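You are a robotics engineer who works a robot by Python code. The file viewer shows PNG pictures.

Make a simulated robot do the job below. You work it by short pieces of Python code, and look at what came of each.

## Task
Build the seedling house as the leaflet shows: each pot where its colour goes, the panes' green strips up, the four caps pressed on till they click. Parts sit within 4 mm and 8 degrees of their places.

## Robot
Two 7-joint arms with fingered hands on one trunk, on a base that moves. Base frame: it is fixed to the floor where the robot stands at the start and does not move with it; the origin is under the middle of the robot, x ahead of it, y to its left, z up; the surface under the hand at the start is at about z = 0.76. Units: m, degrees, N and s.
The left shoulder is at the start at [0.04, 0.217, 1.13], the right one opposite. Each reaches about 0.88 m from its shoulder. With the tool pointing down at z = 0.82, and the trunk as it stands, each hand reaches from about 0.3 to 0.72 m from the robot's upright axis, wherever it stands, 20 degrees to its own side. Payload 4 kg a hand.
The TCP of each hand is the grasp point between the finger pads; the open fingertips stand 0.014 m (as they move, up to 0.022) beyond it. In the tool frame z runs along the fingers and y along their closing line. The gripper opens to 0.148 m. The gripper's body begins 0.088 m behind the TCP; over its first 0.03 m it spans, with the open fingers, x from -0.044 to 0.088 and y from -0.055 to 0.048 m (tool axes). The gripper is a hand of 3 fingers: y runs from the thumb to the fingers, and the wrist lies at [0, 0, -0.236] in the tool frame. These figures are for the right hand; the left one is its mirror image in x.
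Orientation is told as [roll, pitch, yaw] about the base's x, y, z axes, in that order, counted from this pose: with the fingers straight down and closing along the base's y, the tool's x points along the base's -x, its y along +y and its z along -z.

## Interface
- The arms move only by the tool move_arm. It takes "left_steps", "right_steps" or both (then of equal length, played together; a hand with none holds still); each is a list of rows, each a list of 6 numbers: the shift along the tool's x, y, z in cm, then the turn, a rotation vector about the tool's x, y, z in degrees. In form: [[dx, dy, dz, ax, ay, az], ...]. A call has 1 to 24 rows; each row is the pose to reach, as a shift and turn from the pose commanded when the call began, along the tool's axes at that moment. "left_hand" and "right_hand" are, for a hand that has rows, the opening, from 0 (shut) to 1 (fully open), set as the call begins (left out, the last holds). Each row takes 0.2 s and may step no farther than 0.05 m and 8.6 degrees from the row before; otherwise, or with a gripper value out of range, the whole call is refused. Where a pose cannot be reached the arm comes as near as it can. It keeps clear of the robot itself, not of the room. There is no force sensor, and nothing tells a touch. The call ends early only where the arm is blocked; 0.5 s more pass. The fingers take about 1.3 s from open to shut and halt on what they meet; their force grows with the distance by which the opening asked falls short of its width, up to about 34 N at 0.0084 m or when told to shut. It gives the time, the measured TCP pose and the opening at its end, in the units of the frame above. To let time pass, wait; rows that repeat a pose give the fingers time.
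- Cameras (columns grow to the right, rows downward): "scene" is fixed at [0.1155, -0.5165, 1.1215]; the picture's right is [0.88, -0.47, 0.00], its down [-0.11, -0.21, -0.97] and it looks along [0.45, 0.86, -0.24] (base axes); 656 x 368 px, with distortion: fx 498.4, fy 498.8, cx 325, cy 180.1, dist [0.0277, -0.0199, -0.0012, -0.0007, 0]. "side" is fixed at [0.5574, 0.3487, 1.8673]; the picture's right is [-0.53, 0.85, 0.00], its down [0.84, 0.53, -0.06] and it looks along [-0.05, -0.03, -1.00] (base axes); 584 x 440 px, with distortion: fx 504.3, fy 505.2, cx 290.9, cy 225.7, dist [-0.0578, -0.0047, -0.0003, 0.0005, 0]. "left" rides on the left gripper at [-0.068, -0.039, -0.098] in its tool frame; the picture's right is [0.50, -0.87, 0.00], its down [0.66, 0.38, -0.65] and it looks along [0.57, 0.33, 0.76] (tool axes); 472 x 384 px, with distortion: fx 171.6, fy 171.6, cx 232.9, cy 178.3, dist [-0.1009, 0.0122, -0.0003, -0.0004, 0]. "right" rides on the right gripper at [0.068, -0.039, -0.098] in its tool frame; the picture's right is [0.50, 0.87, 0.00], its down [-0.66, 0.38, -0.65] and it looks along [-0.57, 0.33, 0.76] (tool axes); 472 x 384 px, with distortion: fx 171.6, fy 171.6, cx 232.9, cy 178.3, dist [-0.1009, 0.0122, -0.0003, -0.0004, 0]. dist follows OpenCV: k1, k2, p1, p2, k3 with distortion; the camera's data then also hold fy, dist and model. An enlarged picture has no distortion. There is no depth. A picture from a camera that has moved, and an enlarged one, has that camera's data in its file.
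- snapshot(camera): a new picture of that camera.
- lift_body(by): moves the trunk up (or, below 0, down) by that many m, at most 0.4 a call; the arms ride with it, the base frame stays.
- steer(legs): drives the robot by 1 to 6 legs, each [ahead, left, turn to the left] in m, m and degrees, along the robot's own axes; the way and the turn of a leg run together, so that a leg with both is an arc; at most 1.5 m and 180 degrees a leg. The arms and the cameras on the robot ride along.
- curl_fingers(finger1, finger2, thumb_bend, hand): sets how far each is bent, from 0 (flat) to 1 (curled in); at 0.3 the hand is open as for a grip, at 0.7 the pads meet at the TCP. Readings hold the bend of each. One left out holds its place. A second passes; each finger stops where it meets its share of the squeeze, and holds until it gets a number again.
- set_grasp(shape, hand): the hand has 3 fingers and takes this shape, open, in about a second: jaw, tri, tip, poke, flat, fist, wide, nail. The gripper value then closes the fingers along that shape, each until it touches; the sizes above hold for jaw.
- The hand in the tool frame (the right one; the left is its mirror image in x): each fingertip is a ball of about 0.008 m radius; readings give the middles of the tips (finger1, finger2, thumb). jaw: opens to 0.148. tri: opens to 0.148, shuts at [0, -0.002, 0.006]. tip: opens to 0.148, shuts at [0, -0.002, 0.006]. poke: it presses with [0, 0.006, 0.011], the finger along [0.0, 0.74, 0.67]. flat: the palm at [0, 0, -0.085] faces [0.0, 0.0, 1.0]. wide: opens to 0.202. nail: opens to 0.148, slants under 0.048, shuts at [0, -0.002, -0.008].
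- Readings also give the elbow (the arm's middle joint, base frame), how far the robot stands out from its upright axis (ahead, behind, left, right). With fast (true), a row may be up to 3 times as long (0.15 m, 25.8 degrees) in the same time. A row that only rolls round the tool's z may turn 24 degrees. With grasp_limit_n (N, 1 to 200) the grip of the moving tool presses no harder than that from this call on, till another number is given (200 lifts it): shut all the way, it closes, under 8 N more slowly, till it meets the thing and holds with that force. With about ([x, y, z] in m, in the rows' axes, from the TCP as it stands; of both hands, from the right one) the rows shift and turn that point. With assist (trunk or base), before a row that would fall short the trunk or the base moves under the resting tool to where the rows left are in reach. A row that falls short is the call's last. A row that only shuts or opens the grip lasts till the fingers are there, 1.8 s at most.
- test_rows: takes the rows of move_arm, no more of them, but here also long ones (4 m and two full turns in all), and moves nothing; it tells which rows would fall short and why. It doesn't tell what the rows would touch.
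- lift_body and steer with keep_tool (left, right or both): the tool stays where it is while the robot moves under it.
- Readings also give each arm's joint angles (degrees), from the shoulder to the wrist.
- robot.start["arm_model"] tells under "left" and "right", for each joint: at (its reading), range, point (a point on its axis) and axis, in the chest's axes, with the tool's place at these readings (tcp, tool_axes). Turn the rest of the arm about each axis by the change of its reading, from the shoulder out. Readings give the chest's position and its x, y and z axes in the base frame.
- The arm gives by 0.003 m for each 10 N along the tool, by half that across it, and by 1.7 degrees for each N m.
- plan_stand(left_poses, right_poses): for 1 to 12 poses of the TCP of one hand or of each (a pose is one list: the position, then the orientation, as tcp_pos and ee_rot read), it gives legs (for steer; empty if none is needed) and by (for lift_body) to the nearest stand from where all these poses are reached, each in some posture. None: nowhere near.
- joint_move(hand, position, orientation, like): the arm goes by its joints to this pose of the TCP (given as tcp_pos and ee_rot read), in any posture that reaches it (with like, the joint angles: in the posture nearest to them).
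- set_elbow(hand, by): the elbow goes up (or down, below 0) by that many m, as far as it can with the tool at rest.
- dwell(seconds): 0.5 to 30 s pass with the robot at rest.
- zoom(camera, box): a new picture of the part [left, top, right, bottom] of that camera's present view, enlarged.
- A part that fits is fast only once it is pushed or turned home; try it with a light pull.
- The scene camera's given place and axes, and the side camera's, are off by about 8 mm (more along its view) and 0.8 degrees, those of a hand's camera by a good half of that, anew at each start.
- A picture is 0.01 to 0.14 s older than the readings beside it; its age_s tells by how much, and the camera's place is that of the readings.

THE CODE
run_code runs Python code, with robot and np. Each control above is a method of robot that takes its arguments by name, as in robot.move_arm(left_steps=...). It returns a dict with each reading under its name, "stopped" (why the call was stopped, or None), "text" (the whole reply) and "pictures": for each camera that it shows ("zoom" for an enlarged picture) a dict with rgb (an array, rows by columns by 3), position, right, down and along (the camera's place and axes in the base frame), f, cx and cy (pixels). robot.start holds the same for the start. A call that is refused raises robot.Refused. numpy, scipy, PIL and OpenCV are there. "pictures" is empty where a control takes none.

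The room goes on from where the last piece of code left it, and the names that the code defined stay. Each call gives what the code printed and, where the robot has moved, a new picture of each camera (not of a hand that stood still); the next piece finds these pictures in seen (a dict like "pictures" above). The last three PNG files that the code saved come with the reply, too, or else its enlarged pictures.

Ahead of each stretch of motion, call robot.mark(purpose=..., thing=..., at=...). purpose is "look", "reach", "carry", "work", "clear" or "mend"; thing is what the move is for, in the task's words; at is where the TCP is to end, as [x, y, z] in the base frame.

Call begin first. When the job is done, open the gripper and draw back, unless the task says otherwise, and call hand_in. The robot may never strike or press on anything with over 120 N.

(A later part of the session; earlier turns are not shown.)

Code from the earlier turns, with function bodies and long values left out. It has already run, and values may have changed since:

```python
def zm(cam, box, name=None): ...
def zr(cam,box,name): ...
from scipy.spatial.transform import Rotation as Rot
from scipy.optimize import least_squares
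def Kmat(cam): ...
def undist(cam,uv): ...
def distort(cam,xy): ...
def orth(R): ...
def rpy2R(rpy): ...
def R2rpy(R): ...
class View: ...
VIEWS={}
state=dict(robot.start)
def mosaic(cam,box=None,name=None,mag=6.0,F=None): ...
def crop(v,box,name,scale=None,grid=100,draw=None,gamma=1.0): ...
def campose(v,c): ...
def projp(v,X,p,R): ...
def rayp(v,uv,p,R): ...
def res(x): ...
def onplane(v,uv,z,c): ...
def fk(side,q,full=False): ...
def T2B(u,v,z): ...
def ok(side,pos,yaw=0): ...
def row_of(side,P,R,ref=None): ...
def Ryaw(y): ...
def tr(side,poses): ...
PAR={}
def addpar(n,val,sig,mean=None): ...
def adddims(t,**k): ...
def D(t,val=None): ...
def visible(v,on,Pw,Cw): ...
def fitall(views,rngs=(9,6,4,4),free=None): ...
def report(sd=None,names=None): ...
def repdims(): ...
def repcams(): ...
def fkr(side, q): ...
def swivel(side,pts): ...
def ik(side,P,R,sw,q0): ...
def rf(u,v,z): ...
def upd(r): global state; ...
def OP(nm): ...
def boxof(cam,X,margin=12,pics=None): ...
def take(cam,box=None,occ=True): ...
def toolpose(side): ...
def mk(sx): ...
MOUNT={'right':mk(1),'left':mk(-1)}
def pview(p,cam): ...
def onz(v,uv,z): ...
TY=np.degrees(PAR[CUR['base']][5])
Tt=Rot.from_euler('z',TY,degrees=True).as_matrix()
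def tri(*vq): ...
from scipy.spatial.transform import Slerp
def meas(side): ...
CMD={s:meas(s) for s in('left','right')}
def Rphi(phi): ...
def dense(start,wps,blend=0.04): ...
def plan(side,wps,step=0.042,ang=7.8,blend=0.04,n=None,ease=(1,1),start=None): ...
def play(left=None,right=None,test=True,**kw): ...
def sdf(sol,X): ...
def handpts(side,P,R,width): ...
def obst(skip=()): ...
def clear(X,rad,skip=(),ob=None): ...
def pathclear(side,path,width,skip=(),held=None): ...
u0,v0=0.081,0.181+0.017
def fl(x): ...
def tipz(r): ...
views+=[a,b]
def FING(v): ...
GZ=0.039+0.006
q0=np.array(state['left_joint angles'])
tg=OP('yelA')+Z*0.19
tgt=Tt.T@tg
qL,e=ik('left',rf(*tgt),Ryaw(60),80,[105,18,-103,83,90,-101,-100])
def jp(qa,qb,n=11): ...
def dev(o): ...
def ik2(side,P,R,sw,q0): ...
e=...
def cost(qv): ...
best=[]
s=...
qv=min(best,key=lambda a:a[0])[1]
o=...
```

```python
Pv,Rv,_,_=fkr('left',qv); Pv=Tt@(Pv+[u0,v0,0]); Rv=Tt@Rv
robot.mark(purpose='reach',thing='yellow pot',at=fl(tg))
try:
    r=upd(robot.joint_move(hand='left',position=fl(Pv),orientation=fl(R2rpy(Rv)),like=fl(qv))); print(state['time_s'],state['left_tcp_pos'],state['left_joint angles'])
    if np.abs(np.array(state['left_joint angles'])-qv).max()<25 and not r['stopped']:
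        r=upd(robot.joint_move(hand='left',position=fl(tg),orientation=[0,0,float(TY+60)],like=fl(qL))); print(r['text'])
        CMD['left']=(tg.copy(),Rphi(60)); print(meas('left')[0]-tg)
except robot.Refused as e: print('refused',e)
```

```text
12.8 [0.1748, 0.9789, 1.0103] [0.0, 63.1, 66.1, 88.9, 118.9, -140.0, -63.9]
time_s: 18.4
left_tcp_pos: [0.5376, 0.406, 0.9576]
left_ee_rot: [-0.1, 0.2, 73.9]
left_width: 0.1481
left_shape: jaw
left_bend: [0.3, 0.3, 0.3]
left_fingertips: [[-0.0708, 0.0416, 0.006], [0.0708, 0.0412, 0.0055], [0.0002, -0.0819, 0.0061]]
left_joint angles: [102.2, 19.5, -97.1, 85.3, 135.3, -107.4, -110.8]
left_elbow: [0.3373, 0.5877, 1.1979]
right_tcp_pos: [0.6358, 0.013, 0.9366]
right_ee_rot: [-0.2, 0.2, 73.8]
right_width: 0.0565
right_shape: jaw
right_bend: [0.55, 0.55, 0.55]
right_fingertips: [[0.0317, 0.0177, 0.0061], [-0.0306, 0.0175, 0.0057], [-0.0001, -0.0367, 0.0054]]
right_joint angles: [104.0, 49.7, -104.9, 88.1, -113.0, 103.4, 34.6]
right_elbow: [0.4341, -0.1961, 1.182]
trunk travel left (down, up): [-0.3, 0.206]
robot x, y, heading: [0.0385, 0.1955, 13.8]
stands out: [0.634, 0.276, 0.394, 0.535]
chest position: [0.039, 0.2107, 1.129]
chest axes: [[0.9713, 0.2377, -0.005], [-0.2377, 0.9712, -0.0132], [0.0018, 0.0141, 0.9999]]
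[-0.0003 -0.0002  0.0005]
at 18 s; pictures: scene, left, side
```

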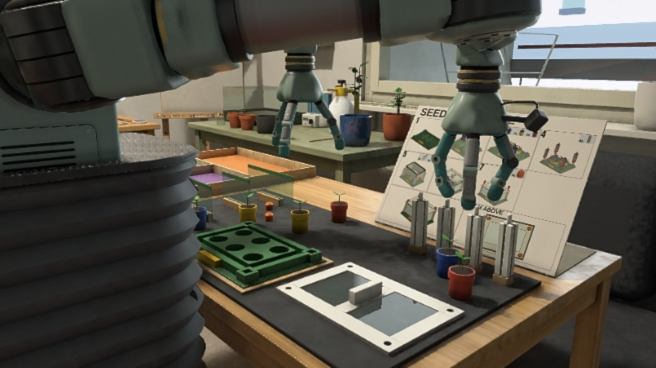

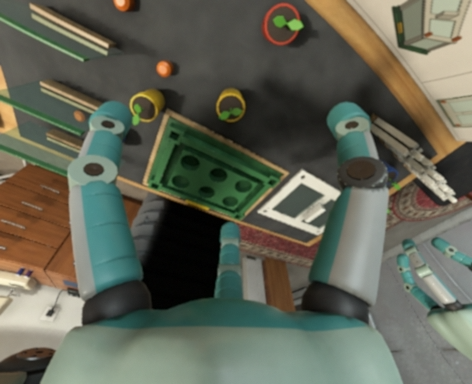

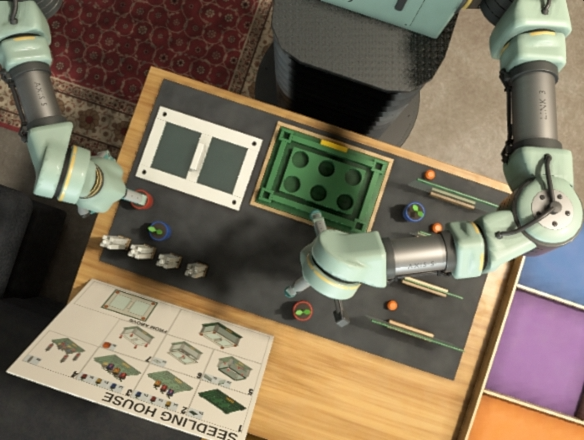

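```python
a=take('left',[0,0,460,250]); views.append(a)
for rg in(14,8): find(a,rg); solve([a],['c_left','n_'+a.name],verbose=True)
sd=fitall(views,(6,4)); report(sd); repdims(); repcams()
overlay(a,[600,0,2600,1500],'a.png')
```

```text
n 1562 median|r| 1.16
n 1587 median|r| 0.63
n 15063 median|r| 0.41
n 15042 median|r| 0.39
base   [0.3918 0.3212 0.7911] uv [0.4567 0.2194] tilt [-0.  0.] yaw 13.66 ('sd', array([0.47, 0.49, 1.97]))
frame  [0.3918 0.3212 0.773 ] uv [0.4567 0.2194] tilt [-0.02 -0.  ] yaw 13.66 ('sd', array([0.47, 0.5 , 1.97]))
roof   [0.4912 0.0637 0.773 ] uv [ 0.4924 -0.0543] tilt [0.01 0.  ] yaw 13.69 ('sd', array([0.59, 0.58, 1.97]))
mat    [0.4945 0.3462 0.7665] uv [0.5624 0.2194] tilt [-0.    0.02] yaw 13.68 ('sd', array([0.44, 0.46, 1.97]))
red1   [0.6485 0.4316 0.7665] uv [0.7322 0.2659] tilt [-0. -0.] yaw -0.00 ('sd', array([0.43, 0.43, 1.98]))
red2   [0.6348 0.0145 0.7665] uv [ 0.6202 -0.1361] tilt [-0. -0.] yaw -0.00 ('sd', array([0.62, 0.61, 1.98]))
blue1  [0.3464 0.5222 0.7665] uv [0.4601 0.4254] tilt [-0. -0.] yaw 0.00 ('sd', array([0.49, 0.53, 1.98]))
blue2  [0.6697 0.085  0.7664] uv [ 0.6708 -0.0758] tilt [-0. -0.] yaw -0.00 ('sd', array([0.57, 0.57, 1.98]))
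yelA   [0.5382 0.4064 0.7665] uv [0.6191 0.2675] tilt [0. 0.] yaw -0.00 ('sd', array([0.42, 0.43, 1.98]))
yelB   [0.4526 0.4979 0.7665] uv [0.5575 0.3767] tilt [-0. -0.] yaw 0.00 ('sd', array([0.44, 0.47, 1.98]))
cap1   [0.2534 0.5126 0.767 ] uv [0.3674 0.4381] tilt [-0.  0.] yaw -0.00 ('sd', array([0.54, 0.59, 1.98]))
post1  [0.7375 0.0234 0.7799] uv [ 0.7221 -0.1518] tilt [-0.11 -0.01] yaw 13.71 ('sd', array([0.63, 0.63, 1.97]))
pane1  [0.2719 0.5809 0.8543] uv [0.4016 0.5   ] tilt [ 0.07 -0.1 ] yaw 13.70 ('sd', array([0.54, 0.59, 1.96]))
cap2   [0.3446 0.5862 0.7669] uv [0.4735 0.488 ] tilt [-0. -0.] yaw 0.00 ('sd', array([0.52, 0.55, 1.98]))
post2  [0.7233 0.0818 0.7798] uv [ 0.7222 -0.0917] tilt [-0.06  0.03] yaw 13.92 ('sd', array([0.59, 0.58, 1.97]))
pane2  [0.3693 0.6045 0.8543] uv [0.5018 0.5   ] tilt [0.04 0.08] yaw 13.71 ('sd', array([0.51, 0.54, 1.96]))
cap3   [0.5063 0.5079 0.767 ] uv [0.6121 0.3737] tilt [-0. -0.] yaw -0.00 ('sd', array([0.44, 0.45, 1.98]))
post3  [0.7092 0.1403 0.78  ] uv [ 0.7223 -0.0315] tilt [-0.07 -0.08] yaw 13.35 ('sd', array([0.55, 0.55, 1.97]))
pane3  [0.4667 0.6282 0.8542] uv [0.602  0.4999] tilt [-0.08  0.01] yaw 13.68 ('sd', array([0.49, 0.51, 1.96]))
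cap4   [0.5386 0.591  0.7671] uv [0.6631 0.4468] tilt [ 0. -0.] yaw -0.00 ('sd', array([0.47, 0.48, 1.98]))
post4  [0.695  0.1986 0.7801] uv [0.7222 0.0286] tilt [-0.13 -0.02] yaw 13.43 ('sd', array([0.51, 0.51, 1.97]))
pane4  [0.5643 0.6522 0.8542] uv [0.7026 0.5002] tilt [ 0.15 -0.72] yaw 13.69 ('sd', array([0.5 , 0.51, 1.96]))
base {'a': 68.2, 'b': 105.29, 'so': 13.23, 'si': 7.52, 'ta': 50.14, 'tb': 82.18, 'ha': 28.1, 'hb': 60.18, 'hr': 18.57, 'rw': 5.89, 'tz': 0.01, 'rz': -0.01, 'pz': -17.0}
frame {'a': 97.04, 'b': 134.03}
post {'w': 11.06, 's': 1.97, 'h': 90.27, 'pr': 4.04, 'ph': 104.96, 'tw': 6.0, 'tl': 14.0}
pot {'rb': 17.79, 'rr': 19.94, 'ri': 17.58, 'h': 44.79, 'hr': 33.2}
cap {'r': 9.88, 'hs': 14.48, 'rt': 5.66, 'h': 18.25}
paneL {'l': 99.26, 't': 1.32, 's': 9.7, 'h': 88.0}
paneS {'l': 62.02, 't': 1.36, 's': 9.52, 'h': 88.0}
roof {'a': 82.15, 'b': 120.21, 'ha': 68.18, 'hb': 105.25, 'hr': 5.21, 't': 5.47, 'ga': 30.0, 'gb': 7.0, 'gh': 22.0}
mat {'a': 215.72, 'b': 410.5}
c_side [-3.36 -2.31 -2.66] [-0.402  0.011 -0.038]
c_scene [ -0.54   2.66 -13.08] [ 0.794 -0.274 -0.675]
c_right [1.11 0.43 0.7 ] [ 0.277  0.216 -0.238]
c_left [ 3.02 -0.69 -0.7 ] [ 0.188  0.022 -0.29 ]
n_right0 [ 0.16 -0.28  0.03] [-0.037 -0.008 -0.026]
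n_left0 [ 0.12 -0.27  0.55] [ 0.006 -0.021 -0.011]
n_right1 [-0.37  0.58 -0.13] [-0.013  0.065  0.062]
n_right3 [ 0.11 -0.3   0.38] [-0.03  -0.057 -0.023]
n_right4 [ 0.13  0.01 -0.25] [ 0.091  0.01  -0.022]
n_left7 [-0.04  0.25 -0.57] [ 0.002  0.022 -0.001]
at 18 s; pictures: a.png
```

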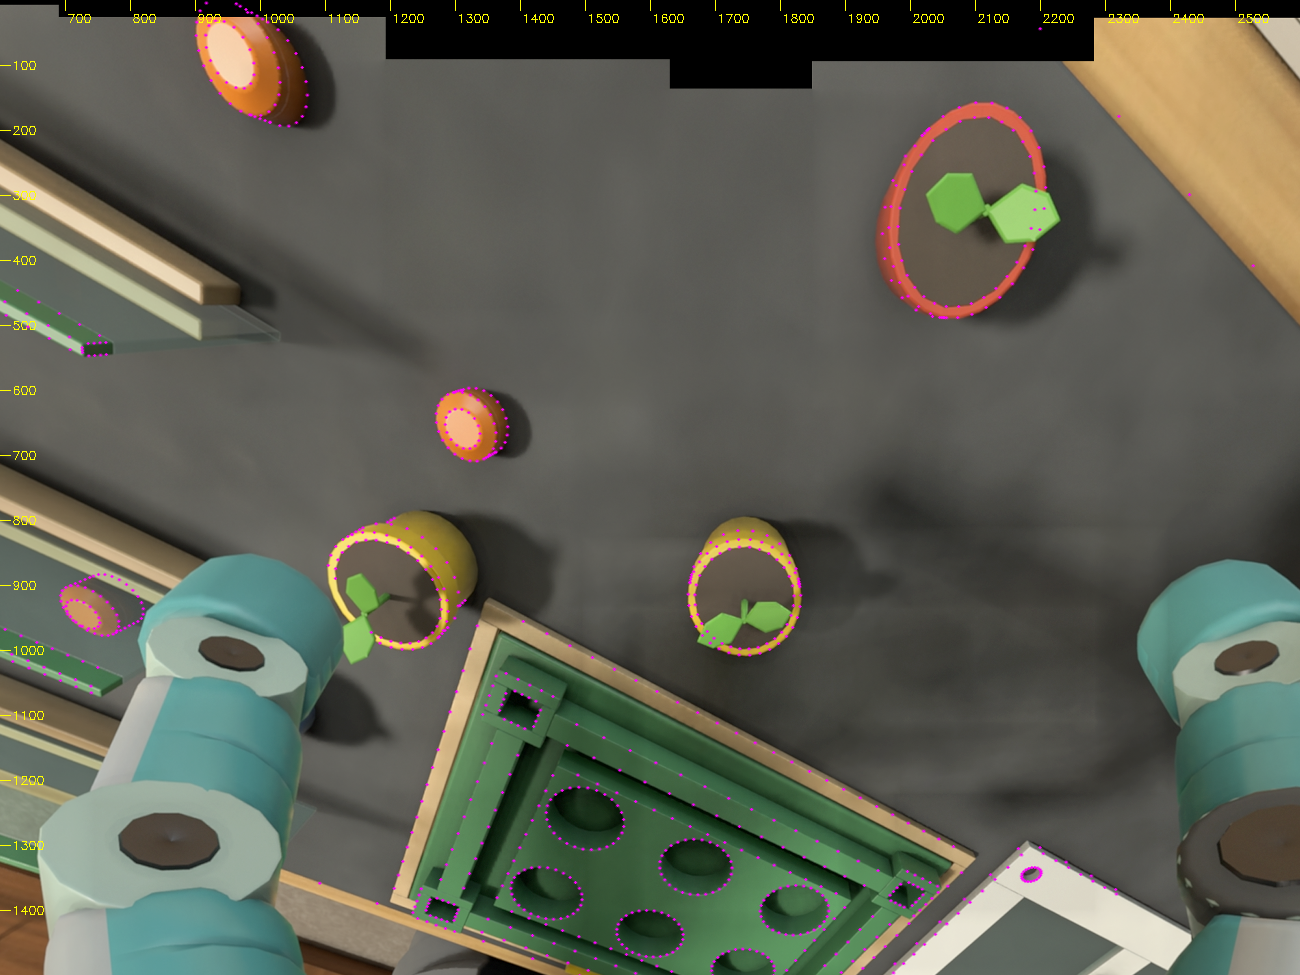

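```python
def vtool(v):
    Cw,Rc=campose(v,PAR['n_'+v.name]); Rt=Rc@MOUNT[v.cam][1].T; return Cw-Rt@MOUNT[v.cam][0],Rt
def loc(v,objs=(),rngs=(12,7,4),others=(),verbose=False):
    free=['n_'+v.name]+[CUR[o] for o in objs]
    for rg in rngs:
        for w in(v,)+tuple(others): find(w,rg)
        sd=solve([v]+list(others),free,iters=4,verbose=verbose)
    return sd
def terr(v):
    P,R=vtool(v); s=v.cam; e=P-CMD[s][0]; er=Rot.from_matrix(R@CMD[s][1].T).as_rotvec(degrees=True); print('tool - cmd: mm',(e*1000).round(2),'deg',er.round(2)); return e
def tipsw(v):
    P,R=vtool(v); return P+v.tips@R.T
def drawtips(v,P=None,R=None,tips=None):
    if P is None: P,R=vtool(v); tips=v.tips
    Cw,Rc=vpose(v); dr=[]; aa=np.linspace(0,2*np.pi,40)
    for t_ in tips:
        X=P+R@t_; d=(X-Cw)/np.linalg.norm(X-Cw); e1=np.cross(d,Rc[:,0]); e1/=np.linalg.norm(e1); e2=np.cross(d,e1); dr.append((proj(v,X+0.008*(np.outer(np.cos(aa),e1)+np.outer(np.sin(aa),e2))),(255,255,0)))
    return dr
def show(v,name,box=None,names=None,extra=(),gamma=0.75,scale=None,model=True):
    dr=list(extra); Cw,Rc=vpose(v)
    for nm,on in v.objs.items():
        if not model or (names is not None and nm not in names): continue
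        t_=OT[on]; p,R=opose(PAR[on]); P,_=prims(t_,D(t_),R.T@(Cw-p)); Pw=P@R.T+p
        ok=visible(v,on,Pw,Cw)&((Pw-Cw)@Rc[:,2]>0.02)
        if ok.any(): dr.append((projp(v,Pw[ok],Cw,Rc),(255,0,255)))
    if box is None: box=[0,0,v.img.shape[1],v.img.shape[0]]
    if scale is None: scale=min(1100/(box[2]-box[0]),850/(box[3]-box[1]))
    crop(v,box,name,scale=scale,draw=dr,gamma=gamma,grid=0)
e=terr(a)
tg=OP('yelA')+Z*GZ
robot.mark(purpose='reach',thing='yellow pot',at=fl(tg))
r=play(left=plan('left',[(tg-e,Rphi(60))],step=0.035),left_hand=0.39)
a=take('left',[130,40,340,250]); loc(a); terr(a); P,R=vtool(a); print('pot rel',(OP('yelA')+Z*GZ-P)*1000)
show(a,'a.png',extra=drawtips(a))
b=take('scene',[255,160,345,245]); show(b,'b.png',extra=drawtips(b,P,R,a.tips))
```

```text
tool - cmd: mm [0.15 0.13 0.94] deg [-0.14 -0.08  0.15]
left rows 7 t 20.8 at [0.5392 0.4067 0.8094] err mm [ 1.1  0.4 -1.2] deg [-0.11 -0.14  0.1 ] width 0.0573 q [85.1, 19.6, -97.0, 84.8, 115.3, -97.8, -114.2]
tool - cmd: mm [ 0.66  0.4  -0.2 ] deg [-0.1  -0.07  0.05]
pot rel [-0.5093 -0.2687  1.1343]
at 21 s; pictures: scene, left, side, a.png, b.png
```

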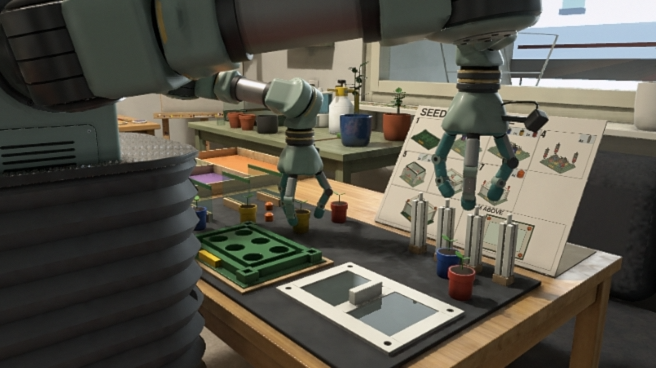

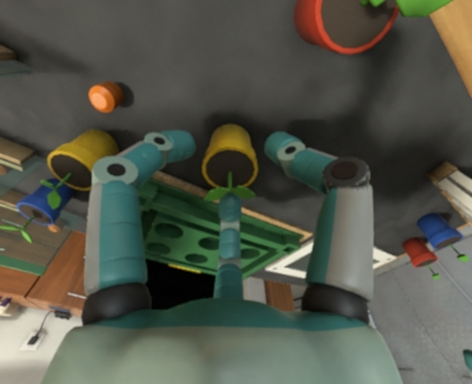

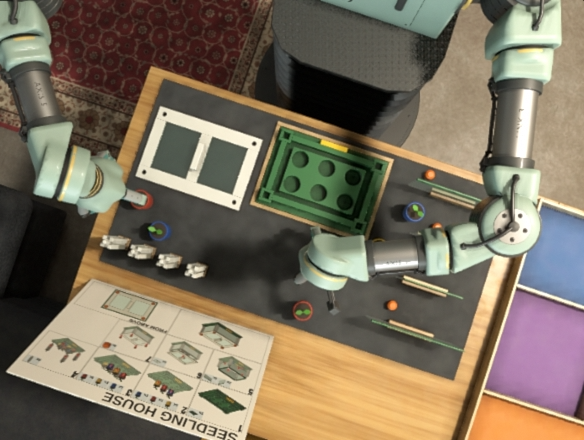

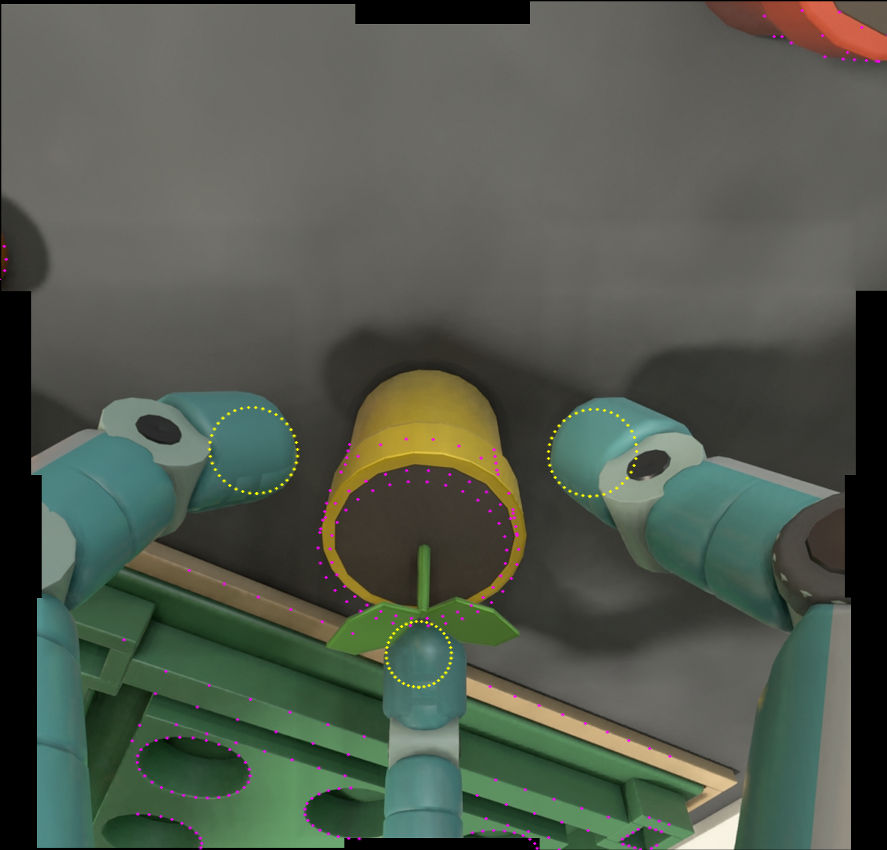

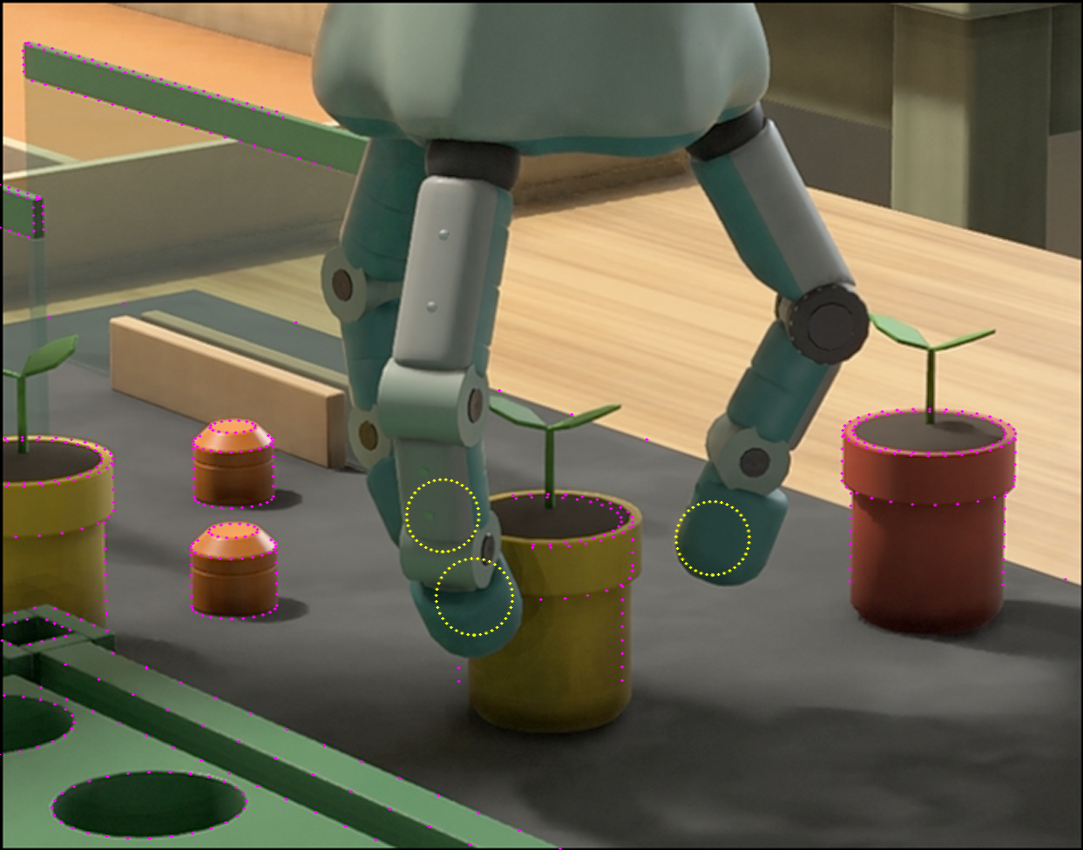

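```python
NO=[0]
def renew(name,pos=None,yaw=None,vs_=(),sp=0.02,st=0.02,sy=None,rot=None):
    old=CUR[name]; x=PAR[old]; NO[0]+=1; t_=OT[old]
    n=addobj(name,f'{name}_{NO[0]}',t_,x[:3] if pos is None else pos,np.degrees(x[5]) if yaw is None else yaw,sp=sp,st=st,sy=sy or(0.01 if t_ in('pot','cap') else 5),rot=rot)
    for v in vs_: v.obs.pop(v.objs[name],None); v.objs[name]=n
    return n
old=OP('yelA'); renew('yelA',old+Tt@[0.003,0.0,0],vs_=(a,b),st=2)
sd=loc(a,['yelA'],(25,14,8,4),others=[b]); report(sd,['yelA']); print('moved (u,v,z) mm',Tt.T@(OP('yelA')-old)*1000); terr(a)
P,R=vtool(a); print('pot rel tool',R.T@(OP('yelA')+Z*GZ-P)*1000, state['left_fingertips'],state['left_bend'])
show(a,'a.png',extra=drawtips(a)); show(b,'b.png',extra=drawtips(b,P,R,a.tips))
```

```text
yelA   [0.541  0.4078 0.7666] uv [0.6222 0.2682] tilt [-0.29  0.23] yaw -0.00 ('sd', array([0.17, 0.2 , 0.09]))
moved (u,v,z) mm [3.0906 0.7411 0.0275]
tool - cmd: mm [ 0.4   0.47 -0.2 ] deg [-0.09 -0.1   0.11]
pot rel tool [-1.7885 -2.1668 -1.1617] [[-0.0318, 0.0176, 0.0067], [0.0317, 0.0191, 0.0056], [-0.0006, -0.0377, 0.0054]] [0.54, 0.54, 0.54]
at 21 s; pictures: a.png, b.png
```

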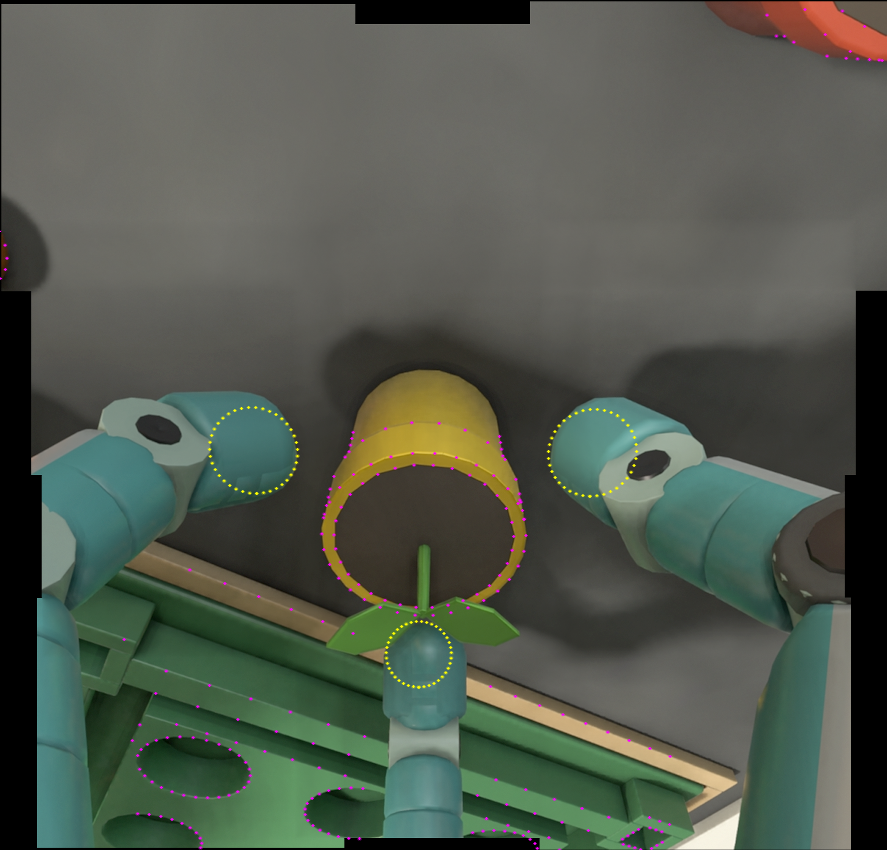

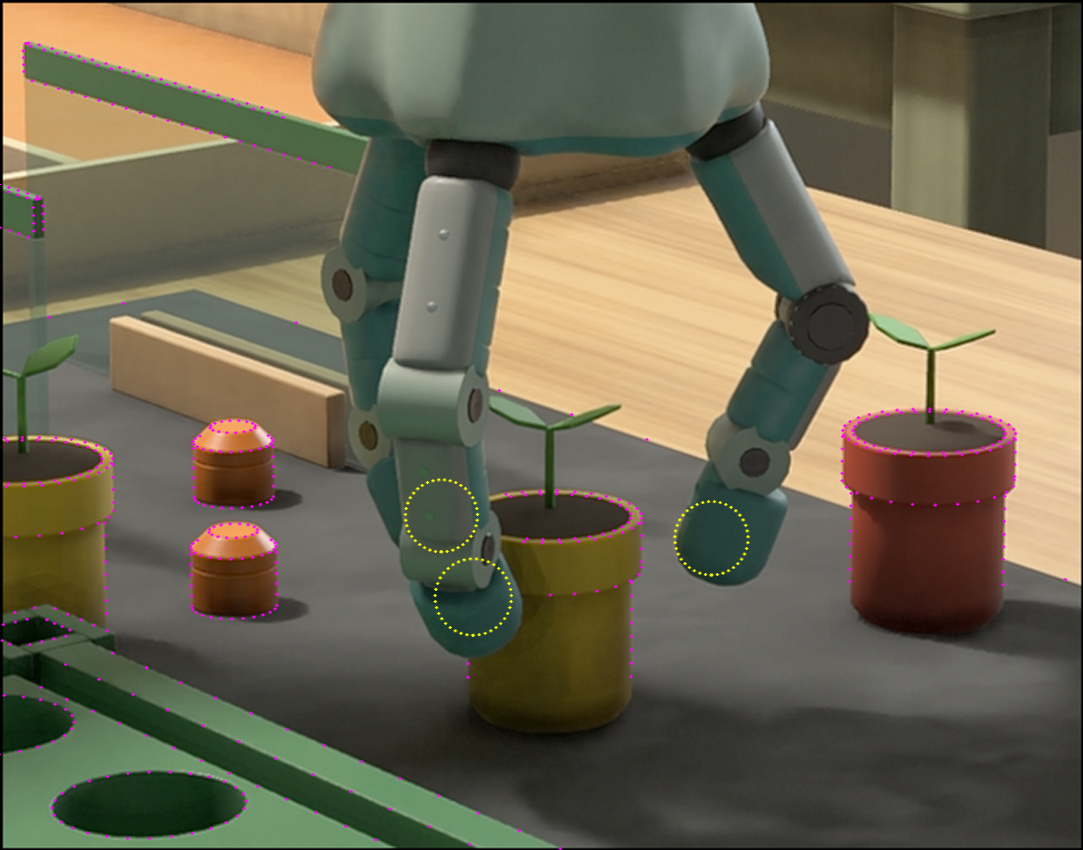

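```python
e=terr(a); tg=OP('yelA')+Z*GZ
robot.mark(purpose='reach',thing='yellow pot',at=fl(tg))
r=play(left=[(tg-e,Rphi(60))])
r=play(left=[CMD['left']],left_hand=0.0,grasp_limit_n=10)
print(state['left_fingertips'],state['left_bend'])
a=take('left',[130,40,340,250]); b=take('scene',[255,160,345,245]); old=OP('yelA'); renew('yelA',vs_=(a,b),st=3)
sd=loc(a,['yelA'],(16,8,4),others=[b]); report(sd,['yelA']); print('moved (u,v,z) mm',Tt.T@(OP('yelA')-old)*1000); terr(a)
P,R=vtool(a); print('pot rel tool',R.T@(OP('yelA')+Z*GZ-P)*1000)
show(a,'a.png',extra=drawtips(a)); show(b,'b.png',extra=drawtips(b,P,R,a.tips))
```

```text
tool - cmd: mm [ 0.4   0.47 -0.2 ] deg [-0.09 -0.1   0.11]
left rows 1 t 21.4 at [0.5414 0.4074 0.8113] err mm [ 0.8  0.  -0.4] deg [-0.06 -0.07  0.15] width 0.0578 q [85.1, 19.4, -96.8, 84.0, 115.5, -97.9, -114.8]
left rows 1 t 23.2 at [0.5415 0.4075 0.8114] err mm [ 0.9  0.2 -0.4] deg [-0.05 -0.08  0.15] width 0.0357 q [85.1, 19.4, -96.8, 84.0, 115.5, -97.9, -114.8]
[[-0.0227, 0.0141, 0.0053], [0.0214, 0.0125, 0.0066], [-0.0004, -0.0249, 0.0062]] [0.6, 0.61, 0.6]
yelA   [0.5409 0.4077 0.767 ] uv [0.622  0.2682] tilt [-0.9   0.28] yaw -0.00 ('sd', array([0.21, 0.26, 0.11]))
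moved (u,v,z) mm [-0.1967 -0.0801  0.4882]
tool - cmd: mm [ 0.86  0.52 -0.68] deg [-0.02 -0.13  0.12]
pot rel tool [ 0.341   0.5534 -0.9722]
at 23 s; pictures: scene, left, side, a.png, b.png
```

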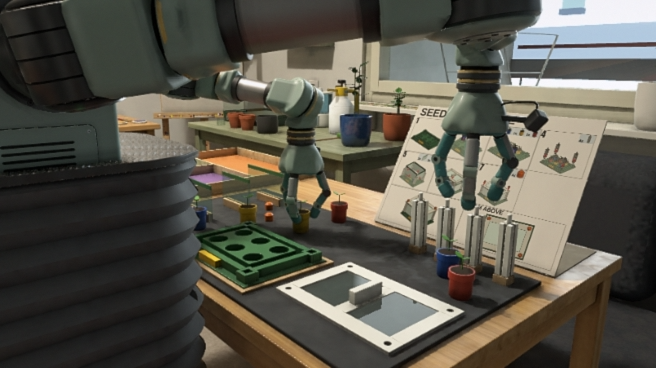

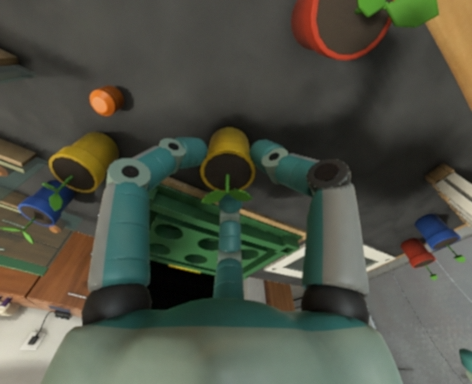

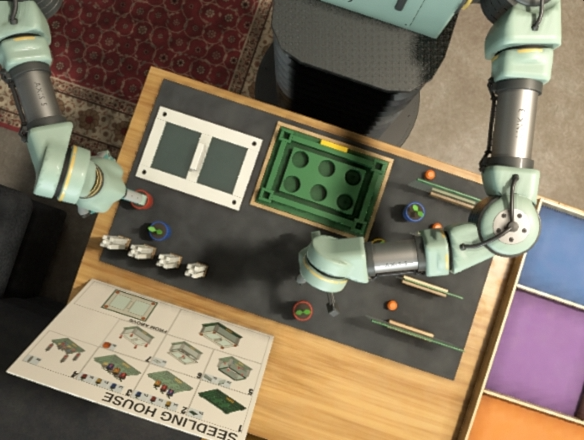

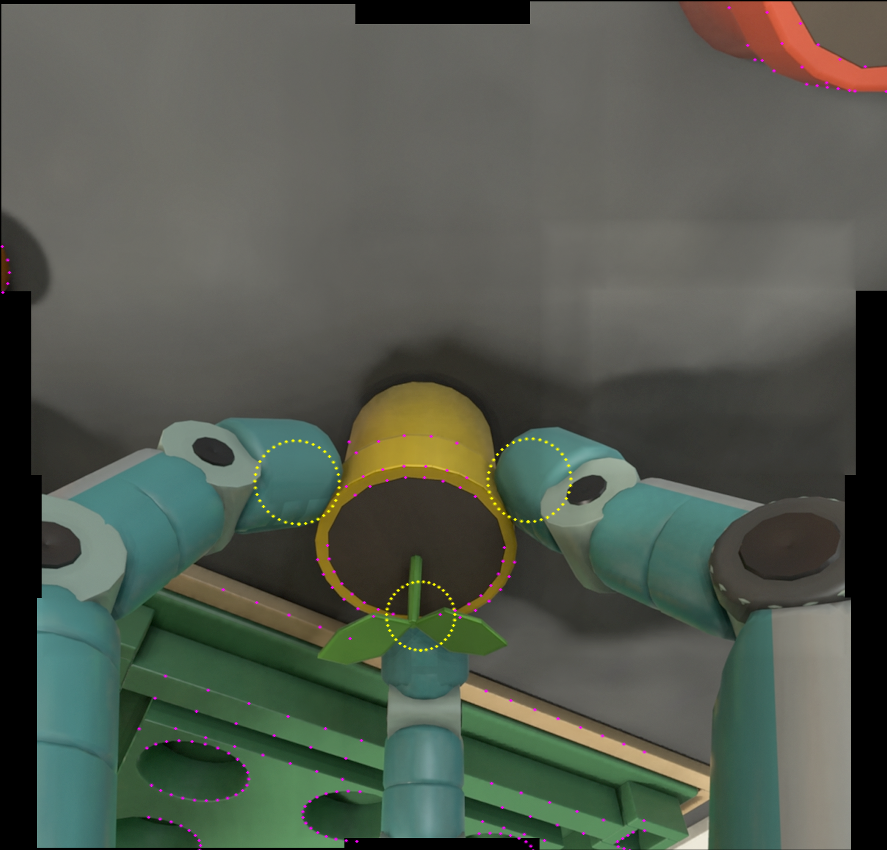

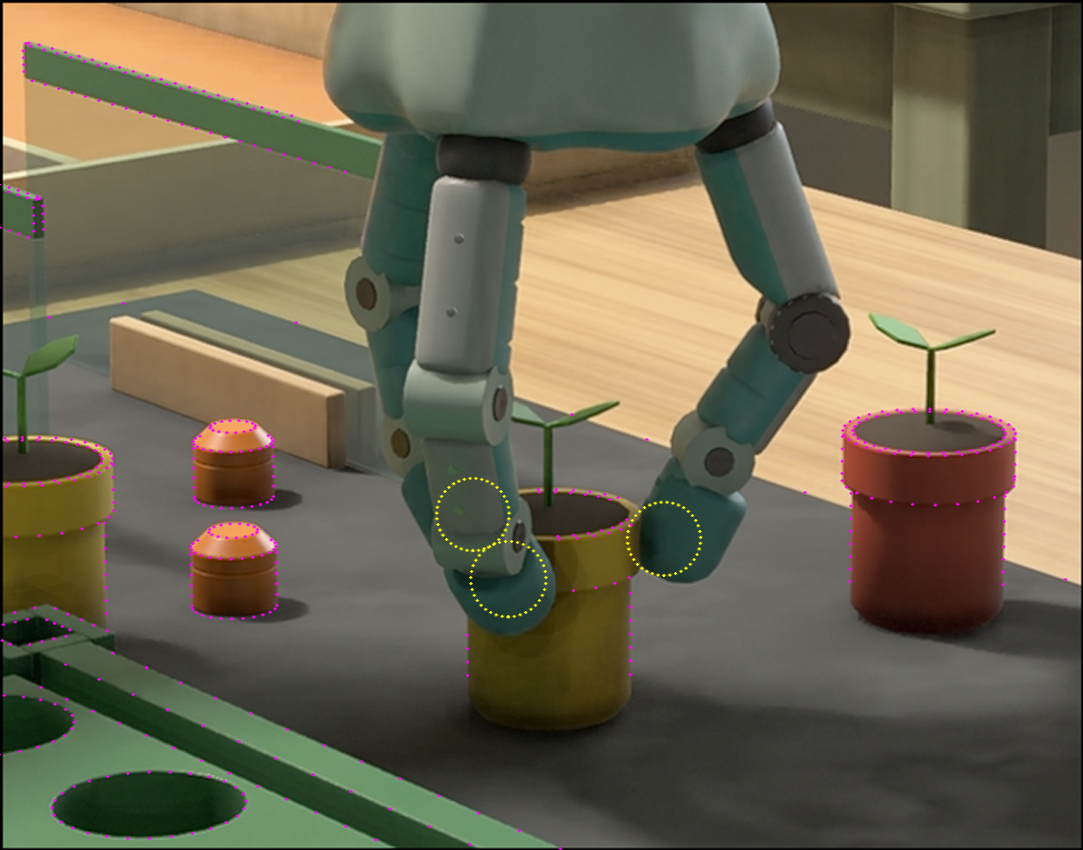

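```python
def BP(x,y,z=0):
    p,R=opose(PAR[CUR['base']]); return p+R@np.array([x,y,z])
def hole(k):
    d=D('base'); return BP({'n':-1,'f':1}[k[0]]*d['ha'],{'L':1,'M':0,'R':-1}[k[1]]*d['hb'])
def sock(k):
    d=D('base'); return BP({'N':-1,'F':1}[k[0]]*d['a'],{'L':1,'R':-1}[k[1]]*d['b'])
def inhand(v,name):
    P,R=vtool(v); p,Ro=opose(PAR[CUR[name]]); return R.T@(p-P),R.T@Ro
def sethand(name,side,ih,vs_=(),st=3,sp=0.02,sy=None):
    P,R=meas(side); p=P+R@ih[0]; Ro=R@ih[1]; zz=Ro[:,2]; ax=np.cross(Z,zz); tl=ax/max(np.linalg.norm(ax),1e-9)*np.arccos(np.clip(zz[2],-1,1))
    Rz=Rot.from_rotvec(tl).as_matrix().T@Ro
    return renew(name,p,np.degrees(np.arctan2(Rz[1,0],Rz[0,0])),vs_=vs_,st=st,sp=sp,sy=sy,rot=tl[:2])
IH=inhand(a,'yelA'); e=terr(a)
P0=CMD['left'][0]; tg=hole('fR')+Z*0.008-Rphi(60)@IH[0]-e
path=plan('left',[(P0+Z*0.06,Rphi(60)),(np.r_[tg[:2],P0[2]+0.06],Rphi(60)),(tg,Rphi(60))],step=0.03,blend=0.025)
robot.mark(purpose='carry',thing='yellow pot',at=fl(tg-Z*0.024))
r=play(left=path)
sethand('yelA','left',IH); a=take('left',[110,30,360,260]); b=take('scene',[200,170,320,285])
sd=loc(a,['yelA'],(14,8,4),others=[b]); report(sd,['yelA']); terr(a); print('in hand',inhand(a,'yelA')[0]*1000,IH[0]*1000,'to hole',(hole('fR')-OP('yelA'))*1000)
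show(a,'a.png'); show(b,'b.png')
v=VIEWS['left7']; dr=[]
for dz,col in((0.014,(255,0,0)),(0.017,(255,255,0))):
    for k in('fL','fM','fR'): dr.append((proj(v,circ(hole(k)-Z*dz,D('base')['hr'],40)[0]),col))
crop(v,[1400,1180,1920,1480],'c.png',draw=dr,gamma=0.6,scale=2.2)
```

```text
tool - cmd: mm [ 0.86  0.52 -0.68] deg [-0.02 -0.13  0.12]
left rows 11 t 25.9 at [0.4337 0.2684 0.844 ] err mm [ 0.4 -0.5  0.2] deg [-0.07 -0.07  0.12] width 0.0358 q [91.5, 8.0, -102.2, 106.1, 116.2, -94.3, -83.4]
yelA   [0.4319 0.2698 0.7992] uv [0.4835 0.16  ] tilt [-0.36  0.44] yaw 0.00 ('sd', array([0.18, 0.25, 0.09]))
tool - cmd: mm [-0.75  0.71 -0.66] deg [ 0.02 -0.01  0.08]
in hand [ 0.0597  0.59   43.9898] [ 0.3551  0.6542 44.0277] to hole [ 1.4584 -0.4695 -8.0605]
at 26 s; pictures: scene, left, side, a.png, b.png, c.png
```

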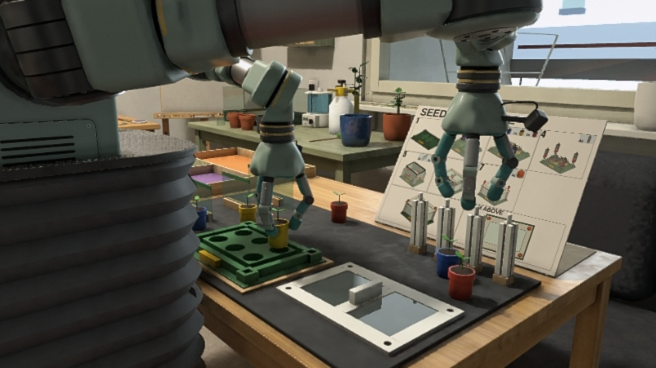

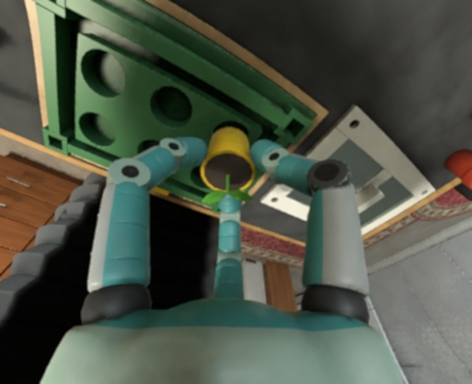

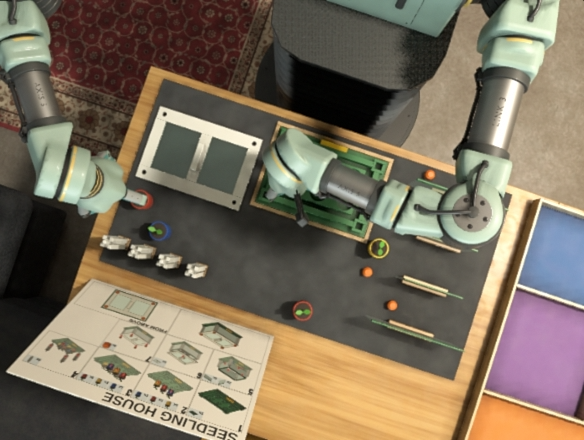

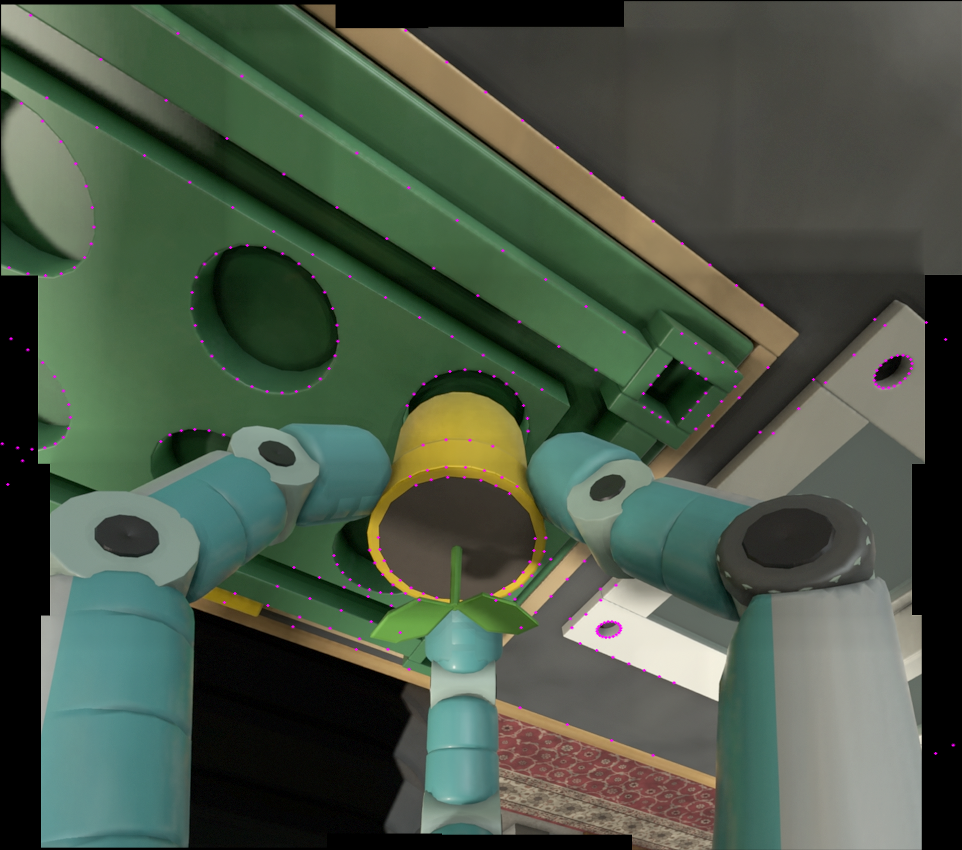

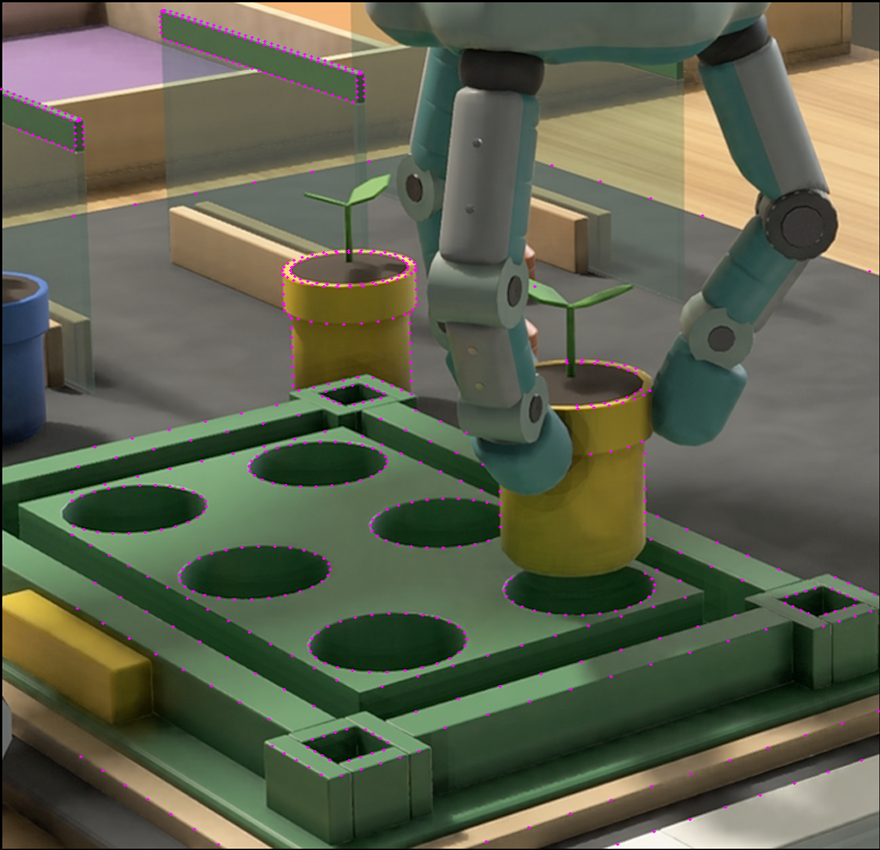

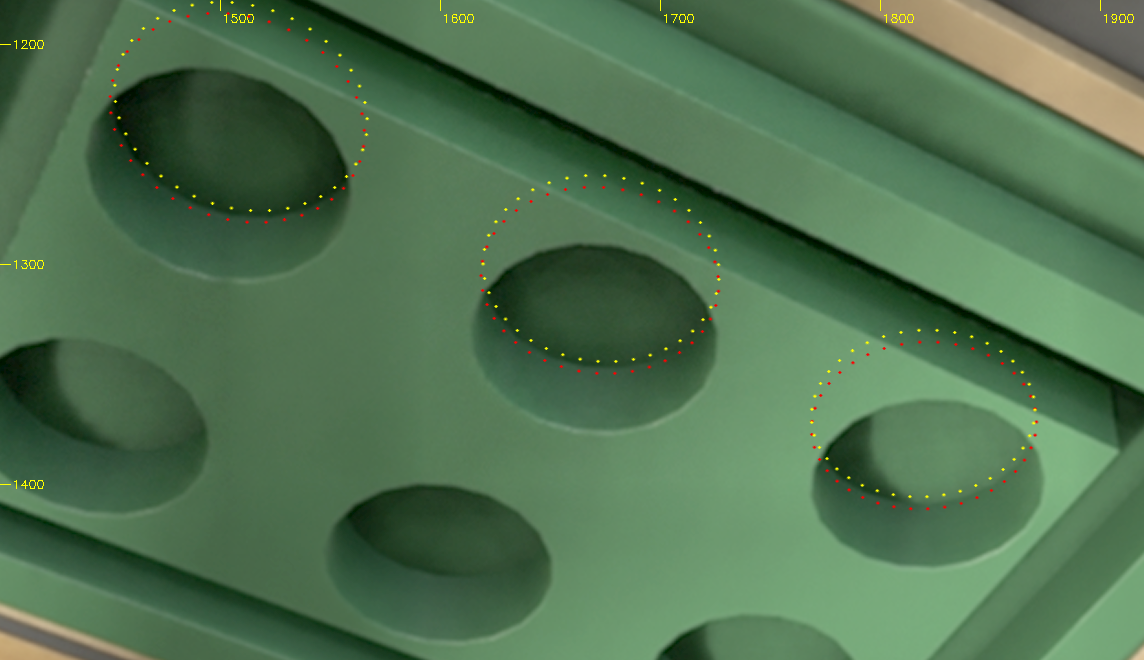

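```python
def lower(side,dxy,dz,first=0.002,step=0.006,R=None):
    P0,R0_=CMD[side]; R=R0_ if R is None else R; P1=P0+np.r_[dxy[:2],0]
    n=int(np.ceil((dz-first)/step)); return [(P1-Z*first,R)]+[(P1-Z*(first+(dz-first)*(k+1)/n),R) for k in range(n)]
d=hole('fR')-OP('yelA')
r=play(left=lower('left',d,-d[2]+0.0165))
IH=inhand(a,'yelA'); sethand('yelA','left',IH); a=take('left',[110,30,360,260]); b=take('scene',[220,180,320,280])
sd=loc(a,['yelA'],(14,8,4),others=[b]); report(sd,['yelA']); terr(a); print('in hand',inhand(a,'yelA')[0]*1000,IH[0]*1000,'to hole',(hole('fR')-OP('yelA'))*1000)
show(b,'b.png')
```

```text
left rows 5 t 27.3 at [0.4358 0.2686 0.819 ] err mm [ 1.2  0.1 -0.3] deg [-0.11 -0.07  0.13] width 0.0358 q [88.5, 7.7, -103.1, 104.6, 112.8, -93.5, -84.2]
yelA   [0.4343 0.2685 0.7749] uv [0.4855 0.1582] tilt [-0.58  0.35] yaw 0.05 ('sd', array([0.25, 0.28, 0.1 ]))
tool - cmd: mm [ 0.11  0.07 -0.44] deg [-0.07 -0.03  0.14]
in hand [ 0.1165  0.4747 43.928 ] [ 0.0597  0.59   43.9898] to hole [-0.968   0.7929 16.2146]
at 27 s; pictures: scene, left, side, b.png
```

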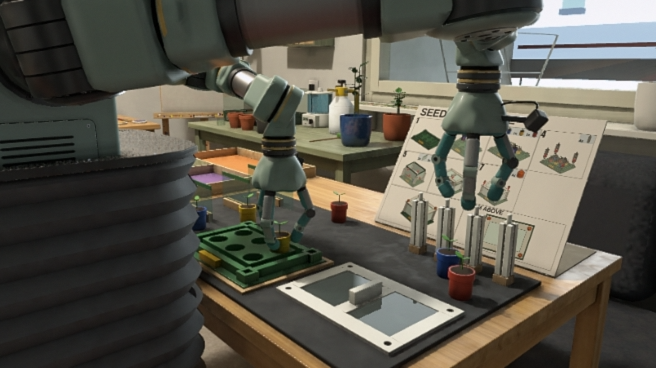

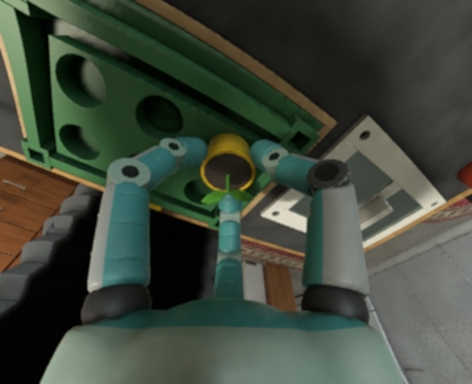

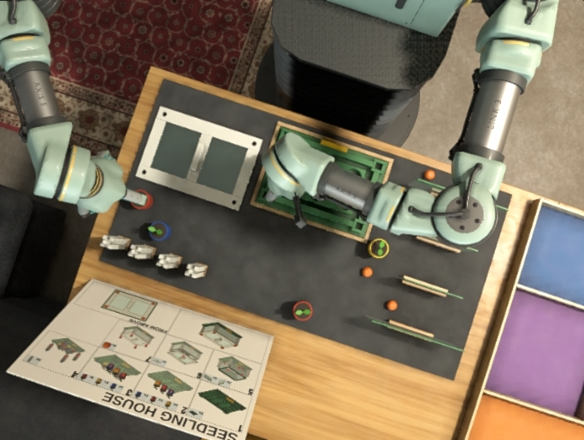

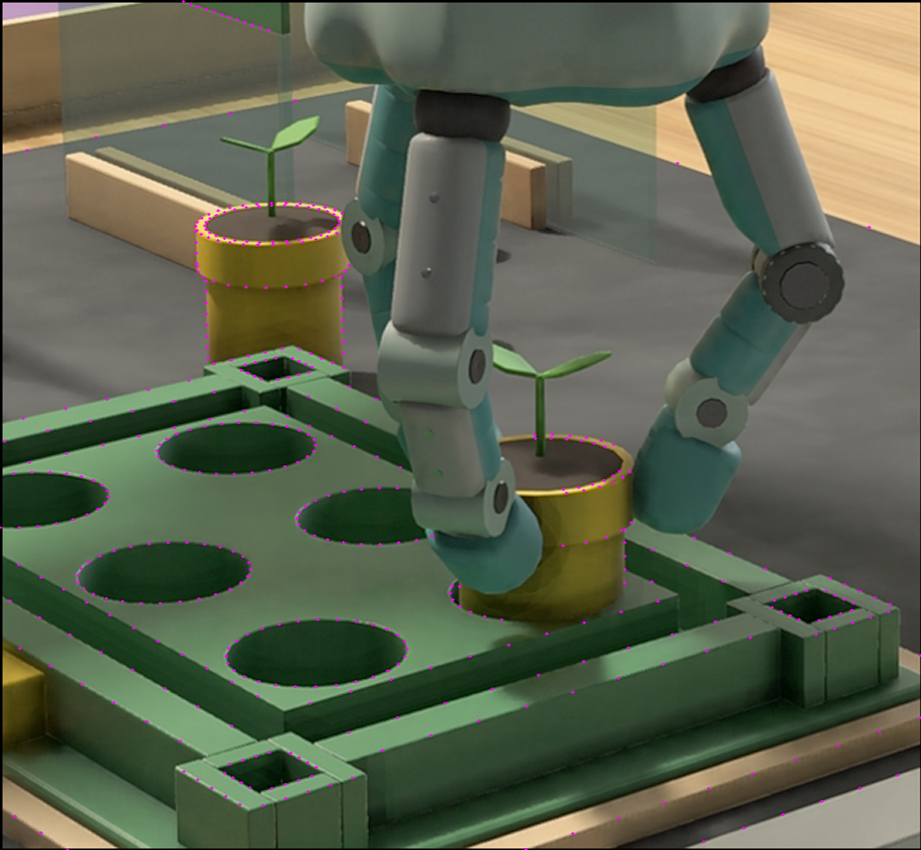

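```python
def plan2(side,wps,vmax=0.04,ang=7.8,blend=0.03,v0=0.008,v1=0.005,k0=0.5,k1=0.28,start=None):
    # step length grows with the distance from both ends of the path
    P,R=dense(start or CMD[side],wps,blend); ds=np.linalg.norm(np.diff(P,axis=0),axis=1); s=np.r_[0,np.cumsum(ds)]; sm=(s[1:]+s[:-1])/2
    st=np.minimum(vmax,np.minimum(v0+k0*sm,v1+k1*(s[-1]-sm)))
    c=np.r_[0,np.cumsum(np.maximum(ds/st,np.degrees((R[:-1].inv()*R[1:]).magnitude())/ang)+1e-9)]
    k=max(1,int(np.ceil(c[-1]-0.1))); q=np.linspace(0,c[-1],k+1)[1:]
    return list(zip(np.c_[[np.interp(q,c,P[:,i]) for i in range(3)]].T,Slerp(c,R)(np.clip(q,0,c[-1])).as_matrix()))
EB={'left':np.array([0.0004,0.0003,-0.0004]),'right':np.zeros(3)}
P0,Rc_=CMD['left']; tg=OP('red1')+Z*GZ-EB['left']
path=[CMD['left']]+plan2('left',[(P0+Z*0.075,Rc_),(np.r_[tg[:2],P0[2]+0.075],Rphi(60)),(tg,Rphi(60))])
print(len(path),pathclear('left',path,0.057))
print(robot.test_rows(left_steps=[row_of('left',*p) for p in path])['text'])
```

```text
17 (0.0051, 'yelA')
every row is in reach
left fingertips at the last pose, as now bent (base frame): [[0.642, 0.457, 0.807], [0.631, 0.414, 0.806], [0.672, 0.424, 0.806]]
at 27 s; pictures: scene, side
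```

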